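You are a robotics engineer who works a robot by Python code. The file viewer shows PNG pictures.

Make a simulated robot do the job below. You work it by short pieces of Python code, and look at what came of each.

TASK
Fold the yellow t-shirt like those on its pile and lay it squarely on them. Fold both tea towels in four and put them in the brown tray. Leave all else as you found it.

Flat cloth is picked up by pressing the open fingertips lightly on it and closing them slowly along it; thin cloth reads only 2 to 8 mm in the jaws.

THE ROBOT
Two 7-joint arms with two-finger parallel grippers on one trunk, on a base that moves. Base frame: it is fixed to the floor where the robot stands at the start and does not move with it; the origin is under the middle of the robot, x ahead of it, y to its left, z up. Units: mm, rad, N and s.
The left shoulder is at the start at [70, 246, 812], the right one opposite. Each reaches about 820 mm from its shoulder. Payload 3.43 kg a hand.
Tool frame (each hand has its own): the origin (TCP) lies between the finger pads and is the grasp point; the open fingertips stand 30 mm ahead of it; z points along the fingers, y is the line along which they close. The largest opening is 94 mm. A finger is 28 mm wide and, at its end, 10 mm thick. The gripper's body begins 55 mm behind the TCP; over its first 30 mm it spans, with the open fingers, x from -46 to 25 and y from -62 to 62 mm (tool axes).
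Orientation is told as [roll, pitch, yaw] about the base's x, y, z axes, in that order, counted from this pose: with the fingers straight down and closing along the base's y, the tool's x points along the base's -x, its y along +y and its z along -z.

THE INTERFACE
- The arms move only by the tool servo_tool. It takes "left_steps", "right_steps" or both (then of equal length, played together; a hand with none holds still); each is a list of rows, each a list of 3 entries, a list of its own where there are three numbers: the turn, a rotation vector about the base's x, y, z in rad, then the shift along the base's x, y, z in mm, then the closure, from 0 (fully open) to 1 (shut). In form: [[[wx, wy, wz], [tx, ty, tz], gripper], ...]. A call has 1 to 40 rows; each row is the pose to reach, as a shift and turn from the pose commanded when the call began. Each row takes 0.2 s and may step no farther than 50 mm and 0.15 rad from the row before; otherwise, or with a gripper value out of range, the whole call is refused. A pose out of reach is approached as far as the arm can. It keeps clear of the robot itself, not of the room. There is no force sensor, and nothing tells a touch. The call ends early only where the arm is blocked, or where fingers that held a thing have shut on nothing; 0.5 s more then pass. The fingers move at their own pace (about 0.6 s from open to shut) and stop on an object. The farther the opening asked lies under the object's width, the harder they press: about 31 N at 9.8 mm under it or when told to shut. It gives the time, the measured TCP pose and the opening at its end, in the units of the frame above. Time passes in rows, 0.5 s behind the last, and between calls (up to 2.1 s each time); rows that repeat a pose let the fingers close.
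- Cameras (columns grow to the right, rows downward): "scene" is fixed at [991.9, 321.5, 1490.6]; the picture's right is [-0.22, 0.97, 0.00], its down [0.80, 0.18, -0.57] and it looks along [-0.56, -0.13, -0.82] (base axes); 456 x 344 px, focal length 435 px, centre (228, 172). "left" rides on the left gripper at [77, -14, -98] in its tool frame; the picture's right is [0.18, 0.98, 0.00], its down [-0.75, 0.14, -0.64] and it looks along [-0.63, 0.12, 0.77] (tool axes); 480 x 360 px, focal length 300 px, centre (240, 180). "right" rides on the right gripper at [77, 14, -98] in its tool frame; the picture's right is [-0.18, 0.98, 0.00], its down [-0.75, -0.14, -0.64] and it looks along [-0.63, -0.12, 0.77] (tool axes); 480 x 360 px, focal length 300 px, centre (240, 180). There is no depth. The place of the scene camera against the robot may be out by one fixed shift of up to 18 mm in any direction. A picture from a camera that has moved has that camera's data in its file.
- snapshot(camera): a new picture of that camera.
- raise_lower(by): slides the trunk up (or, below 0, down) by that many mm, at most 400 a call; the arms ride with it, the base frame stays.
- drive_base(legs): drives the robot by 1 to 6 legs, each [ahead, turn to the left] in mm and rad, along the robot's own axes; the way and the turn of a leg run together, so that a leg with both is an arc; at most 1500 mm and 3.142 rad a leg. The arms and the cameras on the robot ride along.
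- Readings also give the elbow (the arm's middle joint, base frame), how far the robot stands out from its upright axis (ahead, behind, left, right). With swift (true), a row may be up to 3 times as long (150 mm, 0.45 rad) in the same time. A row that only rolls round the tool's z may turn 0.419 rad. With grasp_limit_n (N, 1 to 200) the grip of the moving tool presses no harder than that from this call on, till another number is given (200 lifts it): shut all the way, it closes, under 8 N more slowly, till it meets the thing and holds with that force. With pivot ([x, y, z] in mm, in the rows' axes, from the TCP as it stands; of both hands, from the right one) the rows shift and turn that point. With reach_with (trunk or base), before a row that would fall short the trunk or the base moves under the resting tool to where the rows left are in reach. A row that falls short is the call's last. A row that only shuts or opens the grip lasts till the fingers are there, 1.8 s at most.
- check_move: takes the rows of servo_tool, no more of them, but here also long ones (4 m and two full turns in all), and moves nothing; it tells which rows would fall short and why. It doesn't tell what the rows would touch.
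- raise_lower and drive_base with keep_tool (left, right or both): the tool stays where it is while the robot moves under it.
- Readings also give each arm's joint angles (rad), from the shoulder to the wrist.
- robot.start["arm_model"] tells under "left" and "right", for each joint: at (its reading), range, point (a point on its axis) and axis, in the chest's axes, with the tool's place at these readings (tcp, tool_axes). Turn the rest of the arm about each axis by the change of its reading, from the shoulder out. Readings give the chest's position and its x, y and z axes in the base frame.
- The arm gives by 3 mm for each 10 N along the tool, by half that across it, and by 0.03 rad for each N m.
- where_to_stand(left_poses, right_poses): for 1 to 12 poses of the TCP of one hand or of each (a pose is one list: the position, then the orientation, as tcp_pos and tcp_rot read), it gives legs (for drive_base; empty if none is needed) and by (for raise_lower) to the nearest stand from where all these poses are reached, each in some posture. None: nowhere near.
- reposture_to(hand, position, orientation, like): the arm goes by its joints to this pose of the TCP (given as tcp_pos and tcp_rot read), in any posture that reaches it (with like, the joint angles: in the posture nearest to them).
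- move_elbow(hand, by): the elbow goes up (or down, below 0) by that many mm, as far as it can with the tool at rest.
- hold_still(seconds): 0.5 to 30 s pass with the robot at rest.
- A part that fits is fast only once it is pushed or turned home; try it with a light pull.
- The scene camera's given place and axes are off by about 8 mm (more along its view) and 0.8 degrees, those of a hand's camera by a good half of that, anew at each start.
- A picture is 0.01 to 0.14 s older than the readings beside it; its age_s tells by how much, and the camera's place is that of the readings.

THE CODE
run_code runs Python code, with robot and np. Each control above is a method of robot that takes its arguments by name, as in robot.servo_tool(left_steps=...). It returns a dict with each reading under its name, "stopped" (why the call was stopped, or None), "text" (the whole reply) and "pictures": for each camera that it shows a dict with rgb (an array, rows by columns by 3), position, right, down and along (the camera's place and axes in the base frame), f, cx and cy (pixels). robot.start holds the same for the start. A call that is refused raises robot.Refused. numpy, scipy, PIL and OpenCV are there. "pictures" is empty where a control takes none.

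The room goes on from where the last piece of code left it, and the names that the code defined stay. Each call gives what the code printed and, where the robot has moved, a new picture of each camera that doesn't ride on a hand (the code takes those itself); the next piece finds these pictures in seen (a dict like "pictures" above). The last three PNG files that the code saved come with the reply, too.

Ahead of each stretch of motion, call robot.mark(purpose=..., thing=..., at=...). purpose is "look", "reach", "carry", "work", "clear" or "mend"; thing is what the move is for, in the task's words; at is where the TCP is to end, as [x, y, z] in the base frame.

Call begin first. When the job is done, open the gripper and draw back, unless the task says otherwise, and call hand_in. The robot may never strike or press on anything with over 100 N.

Request:
begin()

```text
The code runs in /workdir/runs/start0.
t: 0.0
left_tcp_pos: [479.3, 339.1, 1023.8]
left_tcp_rot: [0.0, 0.0, 0.0]
left_opening: 94.1
left_joint angles: [2.733, -0.187, -0.723, 0.962, 1.44, -2.529, 0.532]
left_elbow: [205.0, 212.0, 1067.0]
right_tcp_pos: [291.2, -31.9, 912.3]
right_tcp_rot: [0.0, 0.0, 0.0]
right_opening: 94.1
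right_joint angles: [2.532, 0.482, 1.529, 1.855, 1.782, 2.114, -2.443]
right_elbow: [226.0, -354.0, 1033.0]
trunk travel left (down, up): [-392.0, 448.0]
robot x, y, heading: [1.2, -0.4, 0.005]
stands out: [540.0, 270.0, 400.0, 410.0]
chest position: [0.1, -0.0, 811.7]
chest axes: [[1.0, 0.0, -0.0001], [0.0, 1.0, -0.0001], [0.0001, 0.0001, 1.0]]
at 0 s; pictures: scene
```

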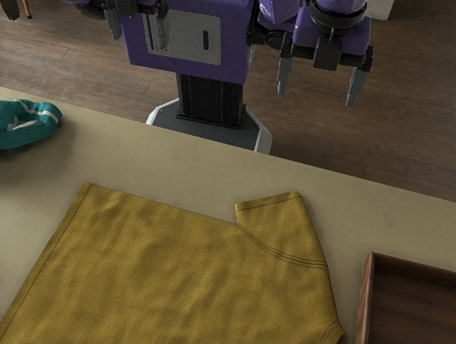

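```python
from PIL import Image
import json
print({k:v for k,v in robot.start.items() if k not in ('pictures',)})
def save(p,name,s=2):
    im=Image.fromarray(p['rgb']); im=im.resize((im.width*s,im.height*s),Image.BICUBIC); im.save(name)
P={}
for c in ['scene','left','right']:
    r=robot.snapshot(camera=c)
    p=r['pictures'][c]; P[c]=p
    print(c,{k:v for k,v in p.items() if k!='rgb'})
    save(p,c+'.png')
```

```text
{'stopped': None, 'text': 't: 0.0\nleft_tcp_pos: [479.3, 339.1, 1023.8]\nleft_tcp_rot: [0.0, 0.0, 0.0]\nleft_opening: 94.1\nleft_joint angles: [2.733, -0.187, -0.723, 0.962, 1.44, -2.529, 0.532]\nleft_elbow: [205.0, 212.0, 1067.0]\nright_tcp_pos: [291.2, -31.9, 912.3]\nright_tcp_rot: [0.0, 0.0, 0.0]\nright_opening: 94.1\nright_joint angles: [2.532, 0.482, 1.529, 1.855, 1.782, 2.114, -2.443]\nright_elbow: [226.0, -354.0, 1033.0]\ntrunk travel left (down, up): [-392.0, 448.0]\nrobot x, y, heading: [1.2, -0.4, 0.005]\nstands out: [540.0, 270.0, 400.0, 410.0]\nchest position: [0.1, -0.0, 811.7]\nchest axes: [[1.0, 0.0, -0.0001], [0.0, 1.0, -0.0001], [0.0001, 0.0001, 1.0]]', 't': 0.0, 'left_tcp_pos': [479.3, 339.1, 1023.8], 'left_tcp_rot': [0.0, 0.0, 0.0], 'left_opening': 94.1, 'left_joint angles': [2.733, -0.187, -0.723, 0.962, 1.44, -2.529, 0.532], 'left_elbow': [205.0, 212.0, 1067.0], 'right_tcp_pos': [291.2, -31.9, 912.3], 'right_tcp_rot': [0.0, 0.0, 0.0], 'right_opening': 94.1, 'right_joint angles': [2.532, 0.482, 1.529, 1.855, 1.782, 2.114, -2.443], 'right_elbow': [226.0, -354.0, 1033.0], 'trunk travel left (down, up)': [-392.0, 448.0], 'robot x, y, heading': [1.2, -0.4, 0.005], 'stands out': [540.0, 270.0, 400.0, 410.0], 'chest position': [0.1, -0.0, 811.7], 'chest axes': [[1.0, 0.0, -0.0001], [0.0, 1.0, -0.0001], [0.0001, 0.0001, 1.0]], 'arm_model':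 {'left': {'at': [2.73249, -0.18605, -0.72169, 0.96133, 1.4392, -2.52846, 0.5318], 'range': [[-1.15192, 2.96706], [-0.40143, 2.56563], [-2.56563, 2.56563], [0.03491, 2.51327], [-2.86234, 2.86234], [-2.86234, 2.86234], [-3.00197, 3.00197]], 'point': [[69.9, 177.0, 0.1], [69.9, 246.2, 0.1], [103.9, 230.2, 78.4], [204.9, 211.9, 255.6], [290.6, 242.0, 319.6], [479.0, 339.0, 402.3], [479.0, 339.0, 347.3]], 'axis': [[0.0, -1.0, -0.0001], [-0.9175, 0.0, 0.3976], [-0.3908, 0.1851, -0.9017], [-0.551, 0.7377, 0.3902], [-0.8283, -0.4264, -0.3635], [-0.439, -0.7464, 0.5001], [-0.0005, 0.0002, 1.0]], 'slides': [False, False, False, False, False, False, False], 'tcp': [479.1, 339.0, 212.3], 'tool_axes': [[-1.0, -0.0005, -0.0005], [-0.0005, 1.0, -0.0002], [0.0005, -0.0002, -1.0]]}, 'right': {'at': [2.53317, 0.48084, 1.52838, 1.85476, 1.78181, 2.11307, -2.44276], 'range': [[-1.15192, 2.96706], [-0.40143, 2.56563], [-2.56563, 2.56563], [0.03491, 2.51327], [-2.86234, 2.86234], [-2.86234, 2.86234], [-3.00197, 3.00197]], 'point': [[69.9, -177.1, 0.1], [69.9, -246.3, 0.1], [113.9, -286.5, 63.3], [225.5, -354.0, 221.2], [257.9, -254.9, 259.6], [290.9, -32.0, 290.7], [290.9, -32.0, 235.7]], 'axis': [[0.0, -1.0, -0.0001], [0.8206, 0.0, -0.5715], [0.5067, -0.4626, 0.7275], [-0.8087, 0.0375, 0.5871], [0.1449, 0.9799, 0.137], [-0.5569, 0.6628, -0.5006], [0.0008, 0.0001, -1.0]], 'slides': [False, False, False, False, False, False, False], 'tcp': [291.0, -32.0, 100.7], 'tool_axes': [[-1.0, -0.0004, -0.0008], [-0.0004, 1.0, 0.0001], [0.0008, 0.0001, -1.0]]}}}
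scene {'position': array([ 991.9,  321.5, 1490.6]), 'right': array([-0.2241,  0.9746,  0.    ]), 'down': array([ 0.7977,  0.1834, -0.5745]), 'along': array([-0.5599, -0.1288, -0.8185]), 'f': 434.9, 'cx': 228.0, 'cy': 172.0, 'age_s': 0.037}
left {'position': array([ 402.9,  325.5, 1121.7]), 'right': array([-1.843e-01,  9.829e-01, -3.000e-04]), 'down': array([0.7538, 0.1415, 0.6417]), 'along': array([ 0.6308,  0.1181, -0.7669]), 'f': 300.0, 'cx': 240.0, 'cy': 180.0, 'age_s': 0.024}
right {'position': array([ 214.1,  -17.7, 1009.8]), 'right': array([ 1.838e-01,  9.830e-01, -1.000e-04]), 'down': array([ 0.7537, -0.1409,  0.642 ]), 'along': array([ 0.631 , -0.118 , -0.7667]), 'f': 300.0, 'cx': 240.0, 'cy': 180.0, 'age_s': 0.028}
at 0 s; pictures: scene.png, left.png, right.png
```

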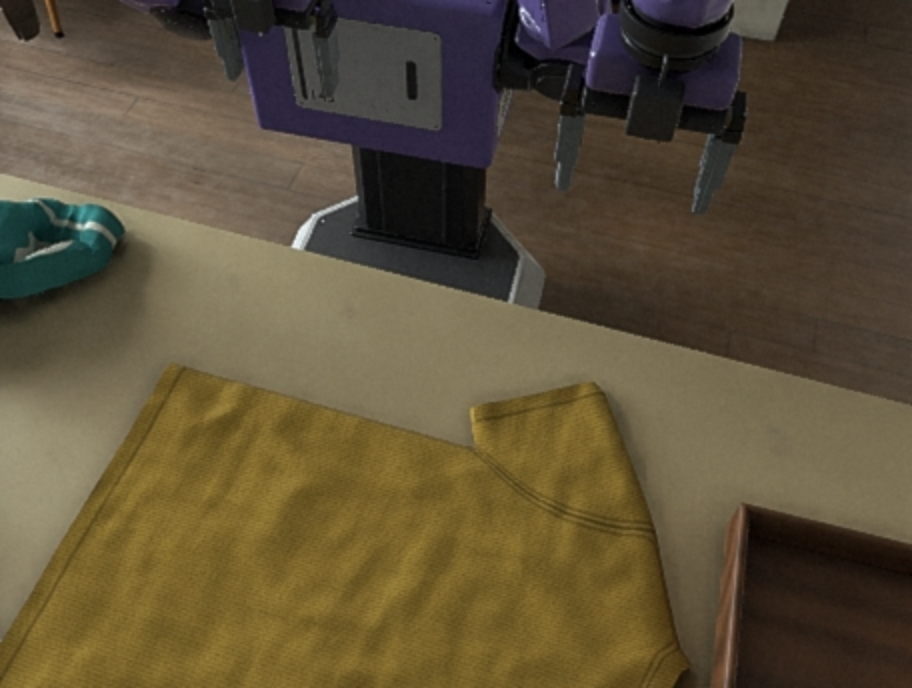

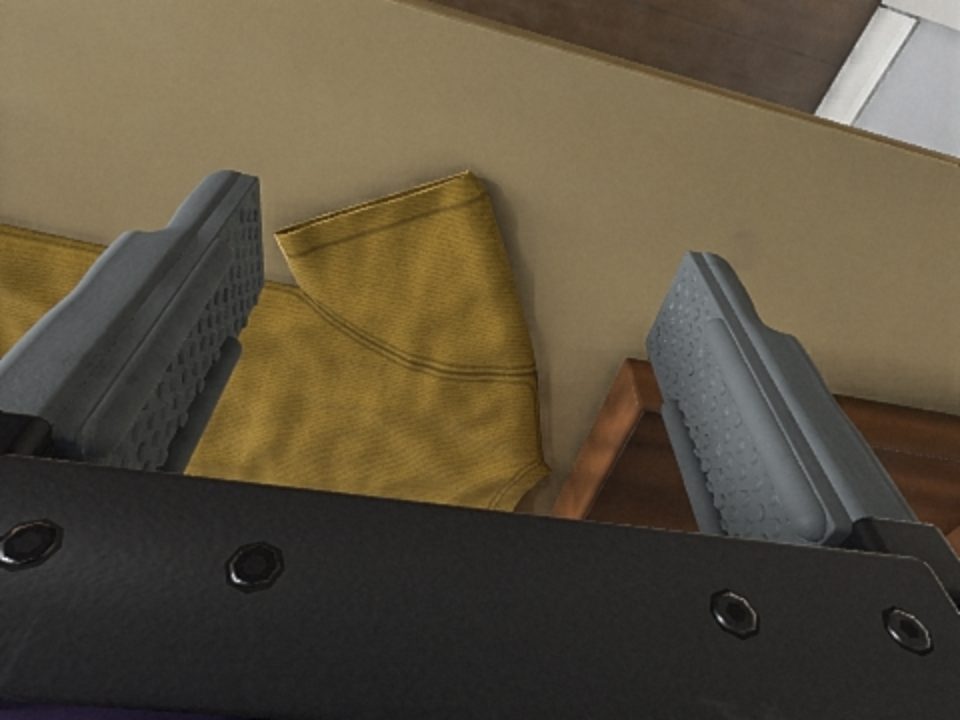

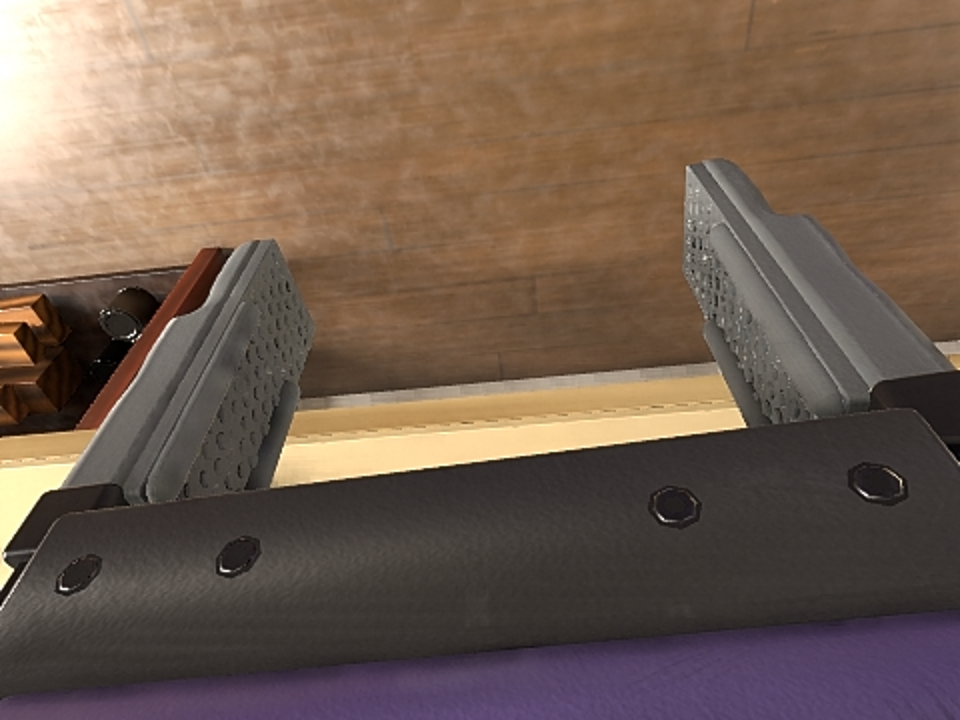

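```python
def ray(p,u,v):
    d=np.array(p['along'])+np.array(p['right'])*(u-p['cx'])/p['f']+np.array(p['down'])*(v-p['cy'])/p['f']
    return np.array(p['position'],float),d/np.linalg.norm(d)
def tri(*obs):
    A=np.zeros((3,3));b=np.zeros(3);R=[]
    for p,u,v in obs:
        o,d=ray(p,u,v);M=np.eye(3)-np.outer(d,d);A+=M;b+=M@o;R.append((o,M))
    x=np.linalg.solve(A,b)
    return x.round(1),[round(float(np.linalg.norm(M@(x-o))),1) for o,M in R]
def onz(p,u,v,z):
    o,d=ray(p,u,v);return (o+d*(z-o[2])/d[2])
def proj(p,X):
    d=np.array(X,float)-p['position'];z=d@p['along']
    return np.array([p['cx']+p['f']*(d@p['right'])/z,p['cy']+p['f']*(d@p['down'])/z])
for a,b in [((472,408),(276,235)),((595,381),(470,171)),((474,447),(298,287)),((653,533),(537,378)),((690,669),(551,470)),((742,505),(627,359))]:
    print(tri((P['scene'],a[0]/2,a[1]/2),(P['left'],b[0]/2,b[1]/2)))
```

```text
(array([590.2, 242. , 807.3]), [2.2, 2.2])
(array([533.5, 347.1, 802.5]), [2.8, 2.8])
(array([627.2, 252.6, 803.3]), [1.5, 1.5])
(array([673.4, 417.4, 803.6]), [0.1, 0.1])
(array([776. , 456.2, 797.6]), [0.7, 0.7])
(array([638.5, 478.6, 812.9]), [8.2, 8.2])
at 0 s; pictures: none, as the robot has not moved
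```

```python
s=P['scene']
for n,(u,v) in dict(e1=(0,175),e2=(912,403),hem=(172,365),hem2=(0,645),towel=(120,230),towel2=(0,295),br=(912,688),bl=(0,688),tray=(742,505),tray2=(912,540),tray3=(735,688)).items():
    print(n,onz(s,u/2,v/2,800).round())
l=P['left']
for n,(u,v) in dict(e1=(400,0),e2=(960,160),tray=(627,359),tray2=(960,415),tray3=(553,515)).items():
    print(n,onz(l,u/2,v/2,800).round())
r=P['right']
for n,(u,v) in dict(e1=(300,410),e2=(730,375),e3=(0,440)).items():
    print(n,onz(r,u/2,v/2,800).round())
for n,(u,v) in dict(e1=(200,250),e2=(80,430),e3=(0,290)).items():
    print(n,onz(r,u/2,v/2,0).round())
```

```text
e1 [ 408. -338.  800.]
e2 [490. 639. 800.]
hem [604. -46. 800.]
hem2 [879. -70. 800.]
towel [ 455. -170.  800.]
towel2 [ 564. -250.  800.]
br [753. 622. 800.]
bl [908. -53. 800.]
tray [629. 490. 800.]
tray2 [629. 630. 800.]
tray3 [783. 491. 800.]
e1 [460. 298. 800.]
e2 [479. 607. 800.]
tray [648. 476. 800.]
tray2 [654. 742. 800.]
tray3 [833. 472. 800.]
e1 [ 402. -143.  800.]
e2 [417.  63. 800.]
e3 [ 394. -302.  800.]
e1 [ 679. -647.    0.]
e2 [ 1085. -1171.     0.]
e3 [  689. -1083.     0.]
at 0 s; pictures: none, as the robot has not moved
```

```python
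robot.mark(purpose="look",thing="the table with t-shirt, pile, tea towels and tray",at=[479,339,1374])
r=robot.raise_lower(by=350)
print(r['text'])
def snap(cs=('left','right'),s=2,tag=''):
    for c in cs:
        r=robot.snapshot(camera=c); p=r['pictures'][c]; P[c]=p; 
        if tag: P[c+tag]=p
        save(p,c+'.png',s)
    return r
r=snap(tag='1')
```

```text
t: 4.7
left_tcp_pos: [479.7, 339.3, 1373.5]
left_tcp_rot: [0.0, 0.0, 0.0]
left_opening: 94.1
left_joint angles: [2.731, -0.185, -0.721, 0.962, 1.436, -2.525, 0.529]
left_elbow: [205.0, 212.0, 1418.0]
right_tcp_pos: [290.9, -31.5, 1261.7]
right_tcp_rot: [0.0, 0.0, 0.0]
right_opening: 94.1
right_joint angles: [2.532, 0.48, 1.529, 1.857, 1.784, 2.11, -2.44]
right_elbow: [226.0, -354.0, 1383.0]
trunk travel left (down, up): [-742.0, 98.0]
robot x, y, heading: [1.2, -0.4, 0.005]
stands out: [540.0, 270.0, 400.0, 410.0]
chest position: [0.2, 0.2, 1162.0]
chest axes: [[1.0, 0.0, -0.0002], [0.0, 1.0, -0.0002], [0.0002, 0.0002, 1.0]]
at 5 s; pictures: scene, left.png, right.png
```

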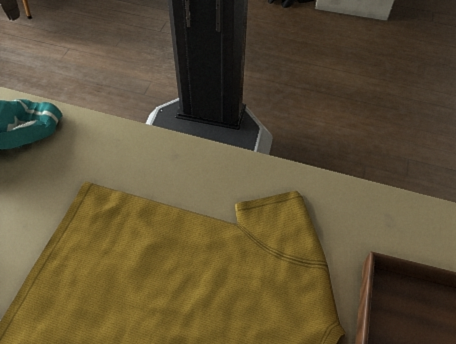

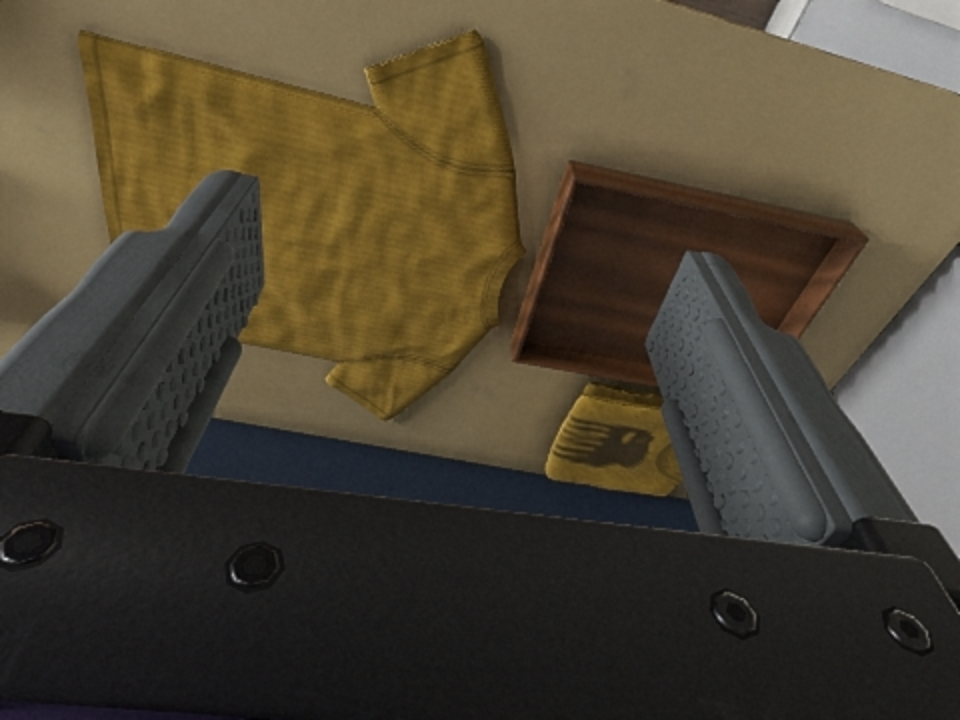

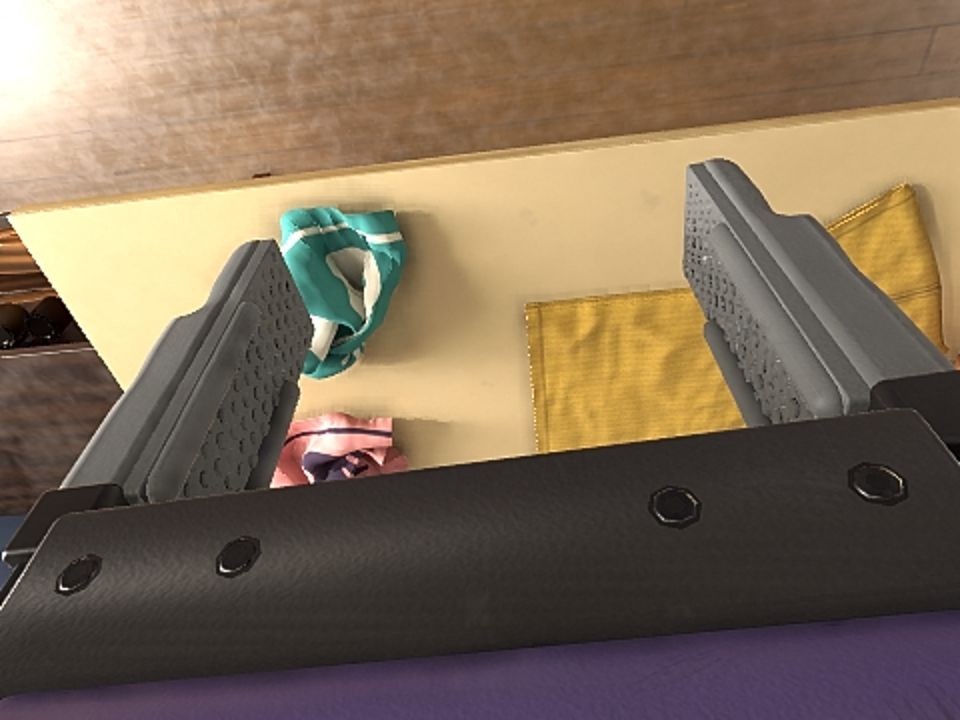

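```python
import cv2
def ortho(p,x0,x1,y0,y1,z=800,s=1.0,grid=50,name=None,lab=100):
    # top view: up = +x, left = +y
    H=int((x1-x0)*s);W=int((y1-y0)*s)
    X=x1-(np.arange(H)+.5)/s;Y=y1-(np.arange(W)+.5)/s
    XX,YY=np.meshgrid(X,Y,indexing='ij')
    D=np.stack([XX,YY,np.full_like(XX,z)],-1)-p['position']
    zz=D@p['along']
    u=p['cx']+p['f']*(D@p['right'])/zz-.5;v=p['cy']+p['f']*(D@p['down'])/zz-.5
    u[zz<1]=-9
    im=cv2.remap(p['rgb'],u.astype('f4'),v.astype('f4'),cv2.INTER_CUBIC)
    if grid:
        ov=im.copy()
        for x in range(int(np.ceil(x0/grid)*grid),int(x1),grid):
            r=int((x1-x)*s);cv2.line(ov,(0,r),(W,r),(255,255,255),1)
        for y in range(int(np.ceil(y0/grid)*grid),int(y1),grid):
            c=int((y1-y)*s);cv2.line(ov,(c,0),(c,H),(255,255,255),1)
        im=cv2.addWeighted(im,.78,ov,.22,0)
        for x in range(int(np.ceil(x0/lab)*lab),int(x1),lab):
            cv2.putText(im,str(x),(2,int((x1-x)*s)+4),0,.42,(0,255,255),1,cv2.LINE_AA)
        for y in range(int(np.ceil(y0/lab)*lab),int(y1),lab):
            cv2.putText(im,str(y),(int((y1-y)*s)-12,12),0,.42,(0,255,255),1,cv2.LINE_AA)
    if name: Image.fromarray(im).save(name)
    return im
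ortho(P['left1'],400,1400,-200,1100,name='a.png',s=.9)
ortho(P['right1'],350,1000,-800,500,name='b.png',s=.9)
def crop(p,u0,v0,u1,v1,s,name):
    im=Image.fromarray(p['rgb'][v0:v1,u0:u1]);im.resize((im.width*s,im.height*s),Image.BICUBIC).save(name)
crop(P['left1'],240,170,380,270,7,'c.png')
```

```text
at 5 s; pictures: a.png, b.png, c.png
```

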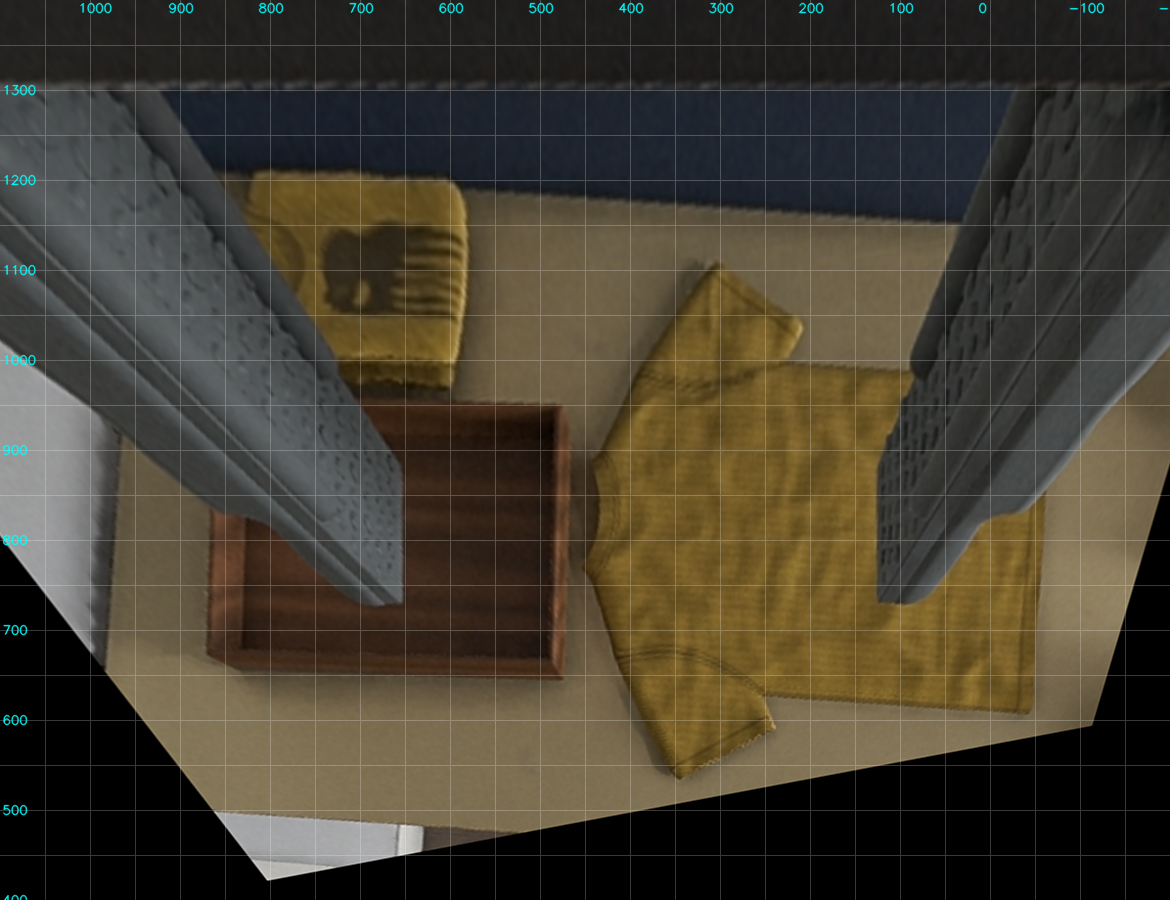

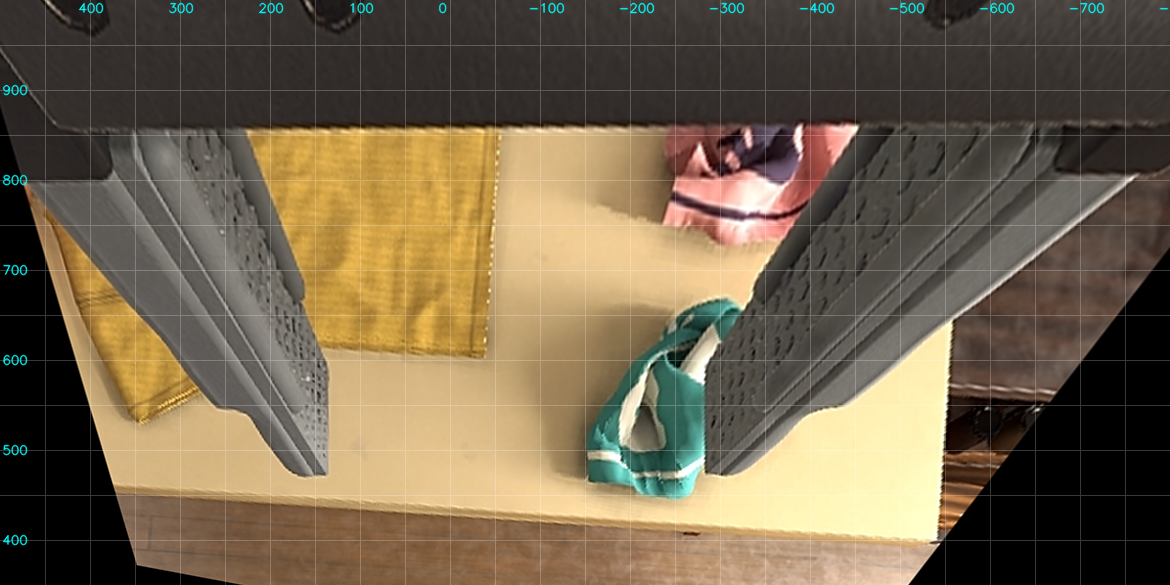

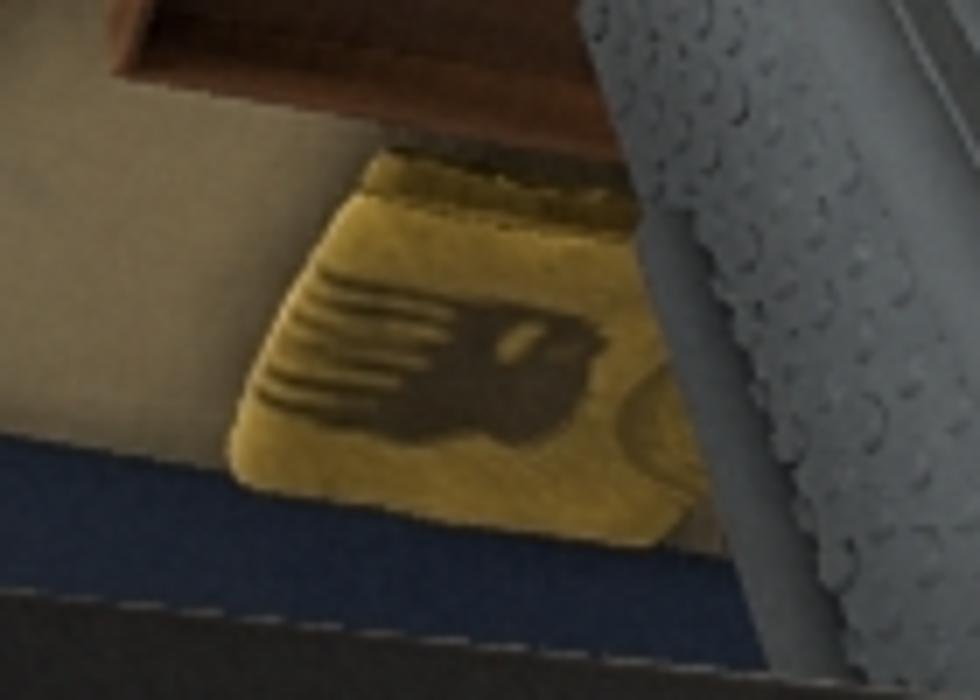

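```python
s=P['scene']
for z in [200,250,300,350,400,450]:
    print('col',z,onz(s,355/2,232/2,z).round(),onz(s,483/2,255/2,z).round(),'base',onz(s,292/2,247/2,z).round(),onz(s,543/2,275/2,z).round())
for z in [500,550,600,650,700]:
    print('chest',z,onz(s,258/2,127/2,z).round(),onz(s,490/2,165/2,z).round())
print(tri((P['right'] if False else robot.start['pictures'].get('right',P['right1']),131,88),(P['left1'],40,16)) if False else '')
print(tri((P['right1'],525/2,303/2),(P['left1'],79/2,31/2),(s,172/2,365/2)))
print(tri((P['right1'],907/2,182/2),(P['left1'],478/2,30/2),(s,595/2,381/2)))
help(robot.check_move); help(robot.where_to_stand); help(robot.servo_tool)
crop(P['right1'],120,90,230,250,6,'c.png')
crop(seen['scene'],0,0,300,170,4,'a.png')
```

```text
col 200 [-112. -139.  200.] [-110.  122.  200.] base [ -46. -248.  200.] [-86. 245. 200.]
col 250 [ -69. -121.  250.] [-67. 130. 250.] base [  -6. -226.  250.] [-44. 248. 250.]
col 300 [ -26. -103.  300.] [-24. 138. 300.] base [  35. -204.  300.] [ -3. 251. 300.]
col 350 [ 17. -85. 350.] [ 18. 145. 350.] base [  75. -182.  350.] [ 39. 254. 350.]
col 400 [ 59. -68. 400.] [ 61. 153. 400.] base [ 115. -160.  400.] [ 81. 257. 400.]
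col 450 [102. -50. 450.] [104. 161. 450.] base [ 155. -138.  450.] [123. 260. 450.]
chest 500 [ -47. -260.  500.] [-45. 140. 500.]
chest 550 [   6. -231.  550.] [  8. 149. 550.]
chest 600 [  58. -201.  600.] [ 60. 158. 600.]
chest 650 [ 111. -172.  650.] [112. 167. 650.]
chest 700 [ 163. -143.  700.] [165. 176. 700.]

(array([604.7, -41.9, 801.4]), [5.2, 2.9, 2.8])
(array([531.4, 348.8, 797.9]), [1.8, 2.5, 1.6])
Help on function call in module __main__:

call(**given)

Help on function call in module __main__:

call(**given)

Help on function call in module __main__:

call(**given)
at 5 s; pictures: c.png, a.png
```

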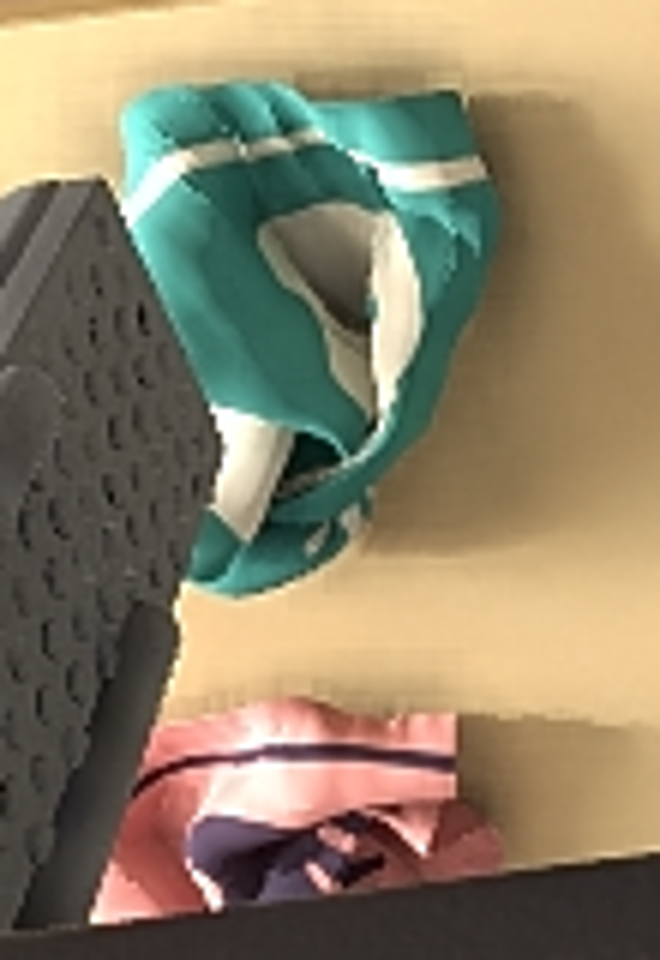

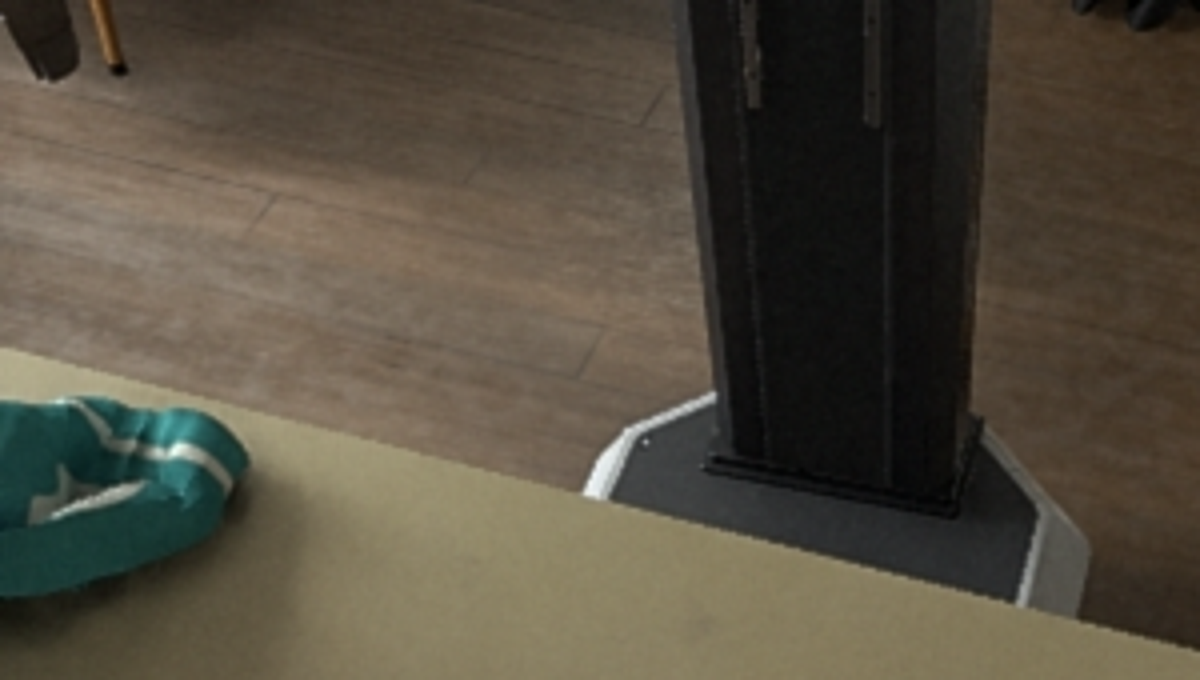

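```python
from scipy.optimize import least_squares
from scipy.spatial.transform import Rotation as Rot
def legs_fk(p,legs):
    x,y,h=p
    for s,t in legs:
        if abs(t)<1e-6: x+=s*np.cos(h);y+=s*np.sin(h)
        else:
            R=s/t;x+=R*(np.sin(h+t)-np.sin(h));y+=-R*(np.cos(h+t)-np.cos(h))
        h+=t
    return np.array([x,y,h])
def two_arcs(p,q,g=(150,.8)):
    f=lambda v:(legs_fk(p,[[v[0],v[1]],[v[0],q[2]-p[2]-v[1]]])-q)[:2]
    v=least_squares(f,g).x
    return [[float(v[0]),float(v[1])],[float(v[0]),float(q[2]-p[2]-v[1])]]
legs=two_arcs([1.2,-.4,.005],np.array([248,177,-.075]));print(legs)
robot.mark(purpose="reach",thing="yellow t-shirt",at=[750,480,1374])
r=robot.drive_base(legs=legs);print(r['text'])
r=snap(tag='2')
ortho(P['left2'],600,1400,0,1100,name='a.png',s=1.0)
```

```text
[[163.56617252902416, 1.2762846306722286], [163.56617252902416, -1.3562846306722287]]
t: 11.9
left_tcp_pos: [733.0, 500.2, 1373.6]
left_tcp_rot: [0.0, 0.0, -0.038]
left_opening: 94.1
left_joint angles: [2.735, -0.185, -0.717, 0.963, 1.431, -2.524, 0.531]
left_elbow: [454.0, 383.9, 1418.0]
right_tcp_pos: [531.1, 136.7, 1262.8]
right_tcp_rot: [0.0, 0.0, -0.038]
right_opening: 94.1
right_joint angles: [2.534, 0.48, 1.527, 1.854, 1.782, 2.114, -2.445]
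right_elbow: [453.0, -183.0, 1383.0]
trunk travel left (down, up): [-742.0, 98.0]
robot x, y, heading: [239.6, 181.1, -0.035]
stands out: [540.0, 270.0, 400.0, 410.0]
chest position: [241.2, 179.7, 1161.9]
chest axes: [[0.9993, -0.0385, 0.0001], [0.0385, 0.9993, -0.0003], [0.0, 0.0003, 1.0]]
at 12 s; pictures: scene, left.png, right.png, a.png
```

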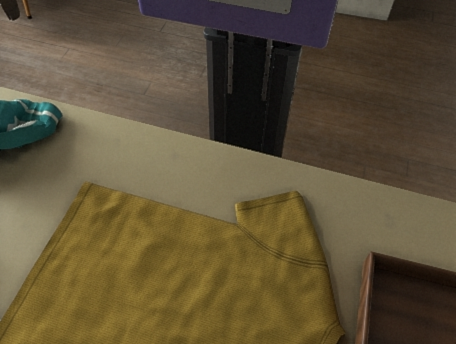

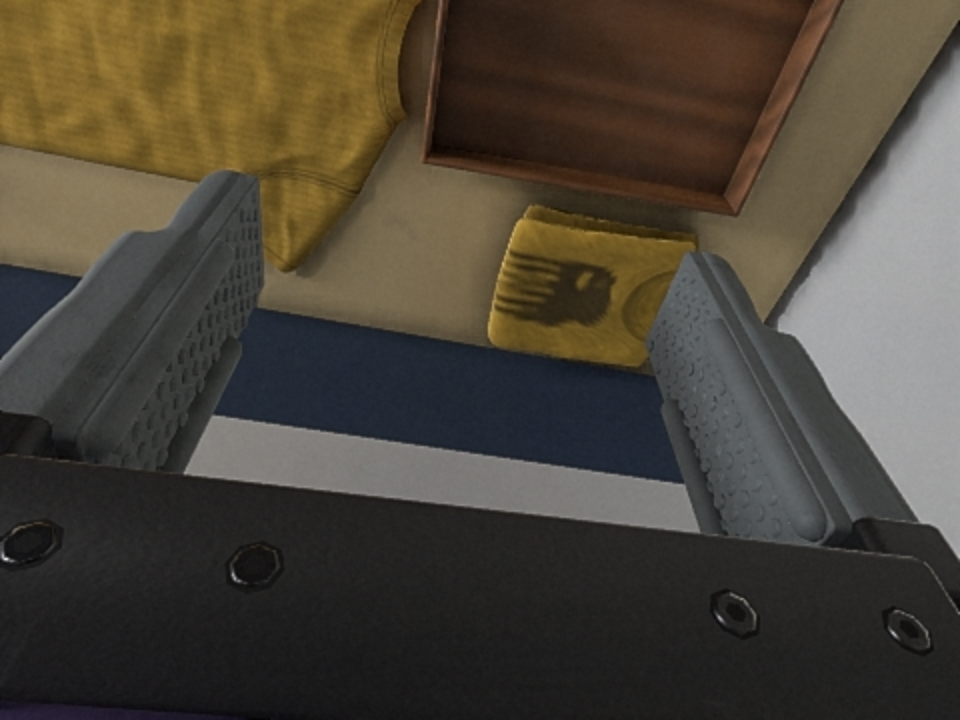

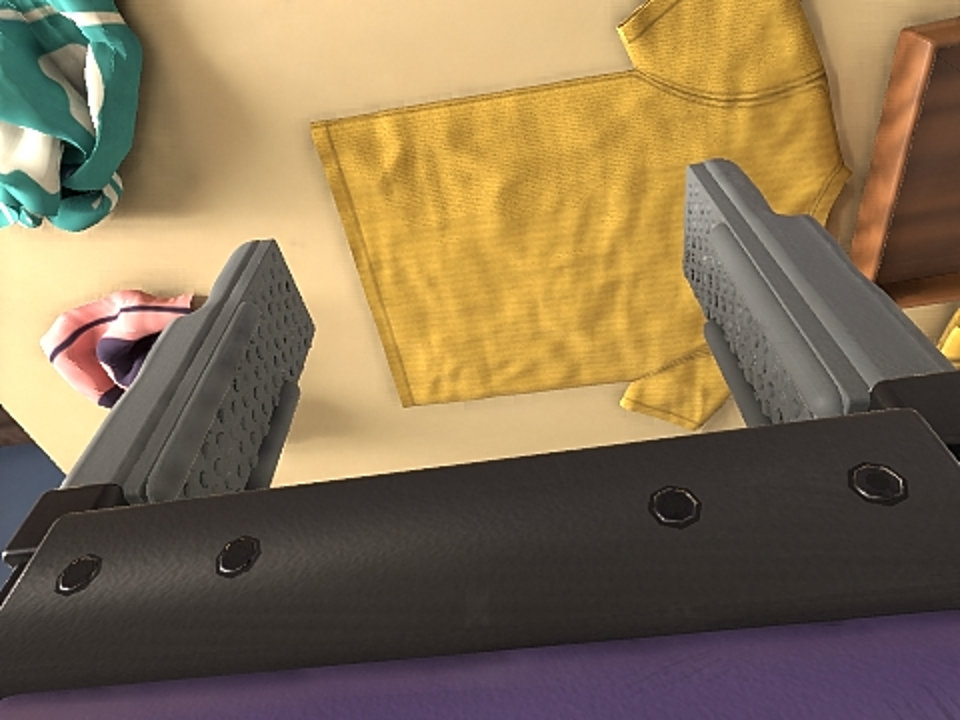

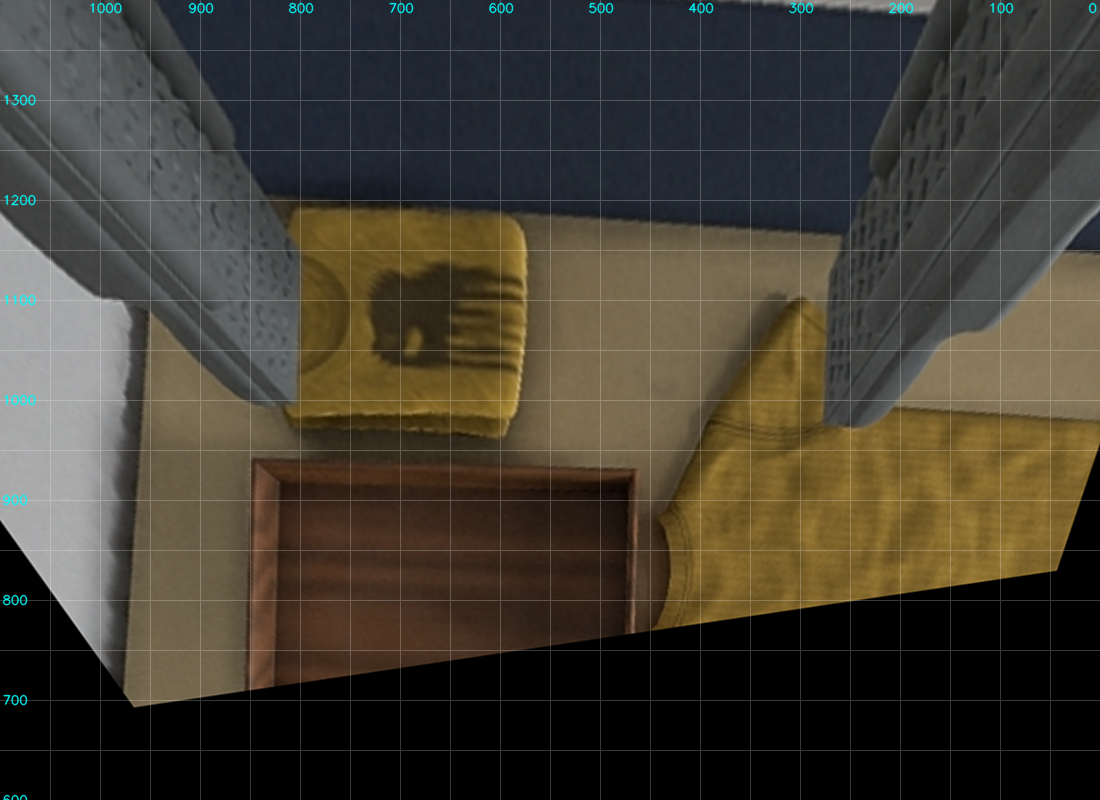

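```python
crop(P['left2'],230,90,370,200,7,'c.png')
l1,l2=P['left1'],P['left2']
# print's light spot
print('spot',tri((l1,240+524/7,170+340/7),(l2,590/2,280/2)))
print('tray far right',tri((l1,512/2,360/2),(l2,423/2,162/2)))
print('tray near right',tri((l1,570/2,160/2),(P['right2'],903/2,28/2),(P['scene'],742/2,503/2)))
for u,v in [(880,10),(820,115),(915,20),(855,122)]: print(onz(P['left'] if False else dict(P['left1'],position=np.array([402.9,325.5,1121.7])),u/2,v/2,0).round())
ortho(l2,900,1250,500,900,z=840,s=2.5,name='a.png',grid=20,lab=40)
ortho(P['right2'],450,1200,-550,550,z=800,s=1,name='b.png')
```

```text
spot (array([1035.6,  682. ,  835.2]), [2.0, 2.0])
tray far right (array([912. , 465.4, 843.1]), [0.0, 0.0])
tray near right (array([637.2, 476.1, 810.6]), [4.6, 8.1, 11.3])
[ 469. 1004.    0.]
[641. 998.   0.]
[ 472. 1069.    0.]
[ 640. 1067.    0.]
at 12 s; pictures: c.png, a.png, b.png
```

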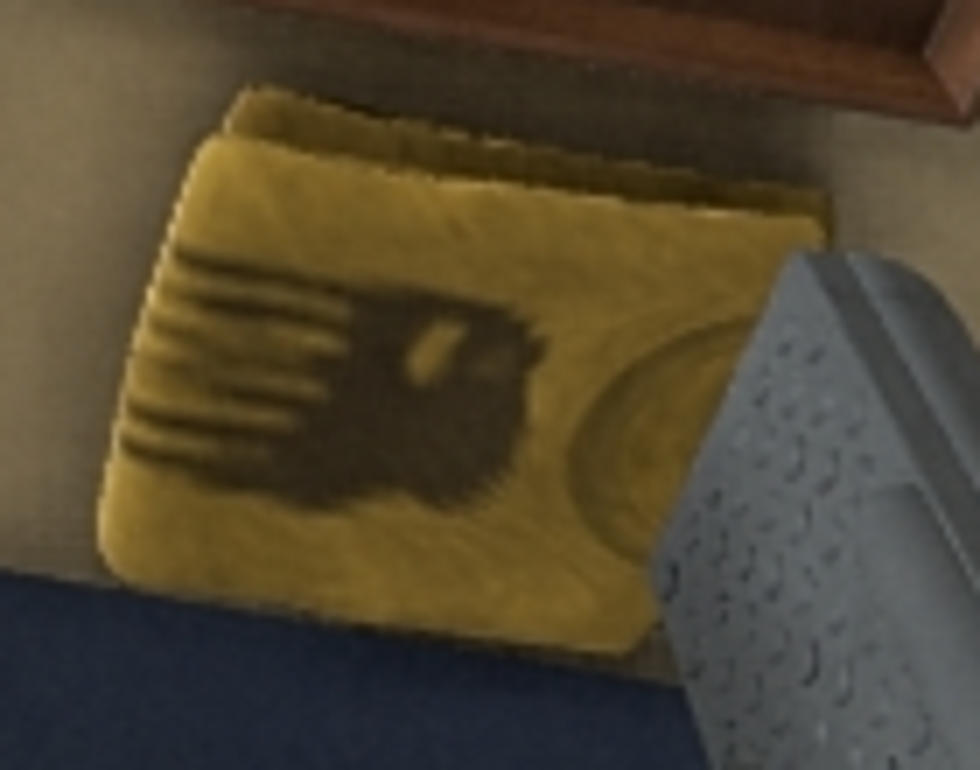

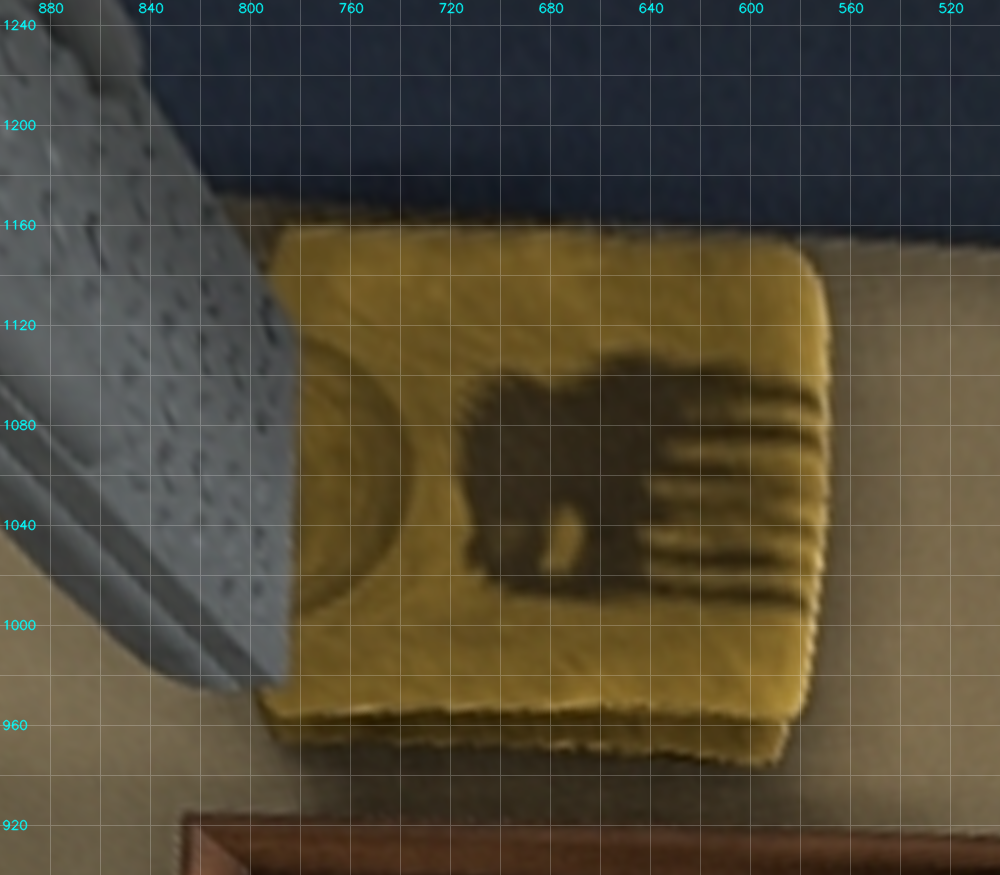

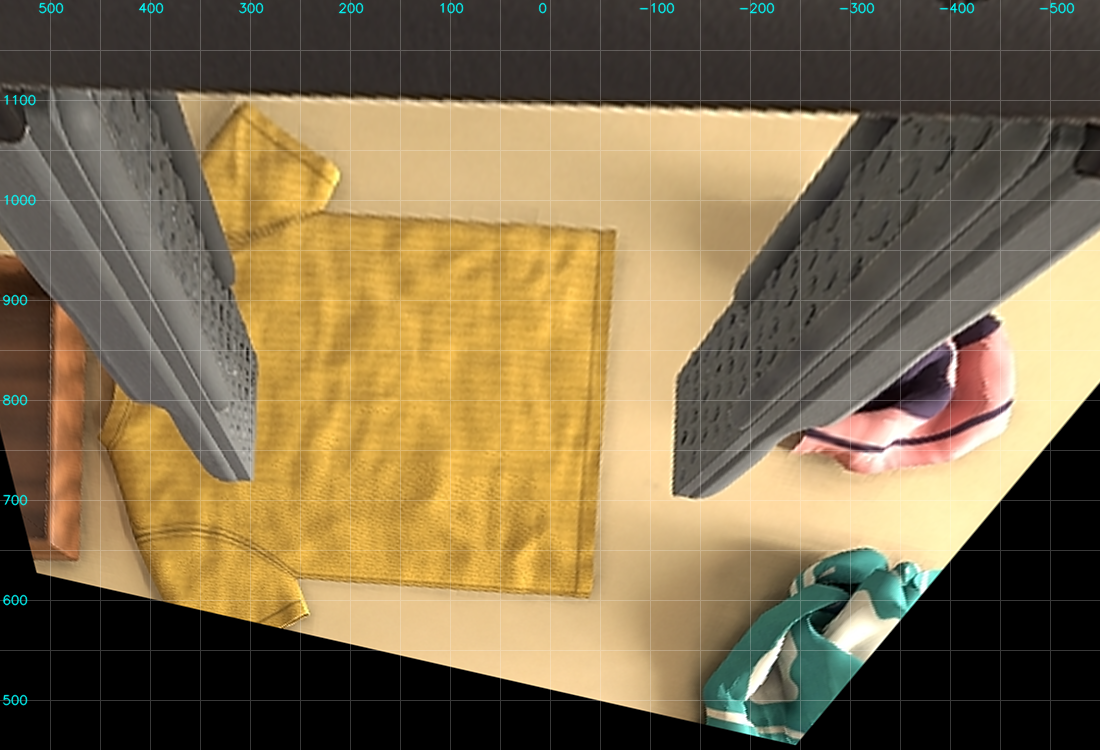

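```python
R0=np.diag([-1.,1,-1])
def RM(rot): return Rot.from_euler('xyz',rot).as_matrix()@R0
def RY(yaw,tilt=(0,0,0)): return Rot.from_rotvec(tilt).as_matrix()@RM([0,0,yaw])
def EU(R): return Rot.from_matrix(R@R0).as_euler('xyz')
CMD={}; LAST={}
def sync(r,hands=('left','right')):
    LAST.update(r)
    for h in hands:
        g=CMD[h][2] if h in CMD else 0.
        CMD[h]=(np.array(r[h+'_tcp_pos'],float),RM(r[h+'_tcp_rot']),g)
sync(r)
def G(op): return float(np.clip(1-op/94.1,0,1))
def rows(h,wps):
    p0,Q0,_=CMD[h]
    return [[[float(x) for x in Rot.from_matrix(Q@Q0.T).as_rotvec()],[float(x) for x in (np.array(p)-p0)],float(g)] for p,Q,g in wps]
def brief(r):
    for h in ('left','right'):
        print(h,r[h+'_tcp_pos'],r[h+'_tcp_rot'],'op',r[h+'_opening'],'q',r[h+'_joint angles'],'el',r[h+'_elbow'])
    print('t',r['t'],'base',r['robot x, y, heading'],'chest z',r['chest position'][2],'stopped',r['stopped'])
def pad(L,R):
    if L and R:
        n=max(len(L),len(R));L=L+[L[-1]]*(n-len(L));R=R+[R[-1]]*(n-len(R))
    return L,R
def play(L=None,R=None,quiet=False,**kw):
    L,R=pad(L,R)
    a={}
    if L:a['left_steps']=rows('left',L)
    if R:a['right_steps']=rows('right',R)
    r=robot.servo_tool(**a,**kw);LAST.update(r)
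    if L:CMD['left']=(np.array(L[-1][0],float),L[-1][1],L[-1][2])
    if R:CMD['right']=(np.array(R[-1][0],float),R[-1][1],R[-1][2])
    if not quiet: brief(r)
    extra=[l for l in r['text'].split('\n') if not l.startswith(('t:','left_','right_','trunk travel','robot x','stands out','chest '))]
    if extra: print('EXTRA',extra)
    if r['stopped']: print('STOPPED',r['stopped']); sync(r)
    return r
def check(L=None,R=None):
    L,R=pad(L,R);a={}
    if L:a['left_steps']=rows('left',L)
    if R:a['right_steps']=rows('right',R)
    r=robot.check_move(**a);print(r['text']);return r
from scipy.interpolate import PchipInterpolator
from scipy.spatial.transform import Slerp
def path(keys,n,ease=True,w=None):
    # smooth path through key poses (first = start), n rows
    Pk=np.array([k[0] for k in keys],float);Rk=Rot.from_matrix([k[1] for k in keys]);gk=np.array([k[2] for k in keys],float)
    if w is None:
        d=np.maximum(np.linalg.norm(np.diff(Pk,axis=0),axis=1)/50,(Rk[1:]*Rk[:-1].inv()).magnitude()/.15)+1e-3
    else: d=np.array(w,float)
    t=np.r_[0,np.cumsum(d)];t/=t[-1]
    s=np.arange(1,n+1)/n
    if ease: s=0.55*s+0.45*(3*s**2-2*s**3)
    s=np.clip(s,0,1)
    pp=PchipInterpolator(t,Pk)(s) if len(keys)>2 else Pk[0]+s[:,None]*(Pk[1]-Pk[0])
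    rr=Slerp(t,Rk)(s).as_matrix();gg=np.interp(s,t,gk)
    return [(pp[i],rr[i],gg[i]) for i in range(n)]
def maxstep(h,w):
    w=[CMD[h]]+w
    return max(max(np.linalg.norm(np.array(b[0])-a[0])/50,Rot.from_matrix(b[1]@a[1].T).magnitude()/.15) for a,b in zip(w,w[1:]))
def auto(Lk=None,Rk=None,speed=.95,nmin=2,wl=None,wr=None):
    for n in range(nmin,41):
        L=path([CMD['left']]+Lk,n,w=wl) if Lk else None;R=path([CMD['right']]+Rk,n,w=wr) if Rk else None
        if (not L or maxstep('left',L)<=speed) and (not R or maxstep('right',R)<=speed): return L,R
    raise Exception('too long')
# shirt frame
TH=np.radians(-3.9);e1=np.array([np.cos(TH),np.sin(TH),0]);e2=np.array([-np.sin(TH),np.cos(TH),0])
C=np.array([816.5,326,0])
def S(a,b,z): return C+a*e1+b*e2+np.array([0,0,z])
def AB(p): d=np.array([p[0],p[1],0])-C;return np.round([d@e1,d@e2],1)
for n,p in dict(nh=(604,-42),fh=(970,-66),nt=(532,348),ft=(1101,303),nl=(588,241),fl=(1028,210),na=(624,251),fa=(992,229),nn=(764,449),fn=(883,440)).items(): print(n,AB(p))
QL=RY(TH-np.pi/2);QR=RY(TH+np.pi/2)
Lk=[(S(-268,-14,890),QL,G(44))];Rk=[(S(-172,-364,890),QR,G(44))]
L,R=auto(Lk,Rk);print(len(L))
check(L+[(S(-268,-14,830),QL,1),(S(-93,-14,970),QL,1),(S(70,-14,845),QL,1)],R+[(S(-172,-364,830),QR,1),(S(-93,-364,890),QR,1),(S(-25,-364,845),QR,1)])
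```

```text
Traceback (most recent call last):
  File "code9", line 12, in <module>
    sync(r)
    ~~~~^^^
  File "code9", line 11, in sync
    CMD[h]=(np.array(r[h+'_tcp_pos'],float),RM(r[h+'_tcp_rot']),g)
                     ~^^^^^^^^^^^^^^
KeyError: 'left_tcp_pos'
at 12 s; pictures: none, as the robot has not moved
```

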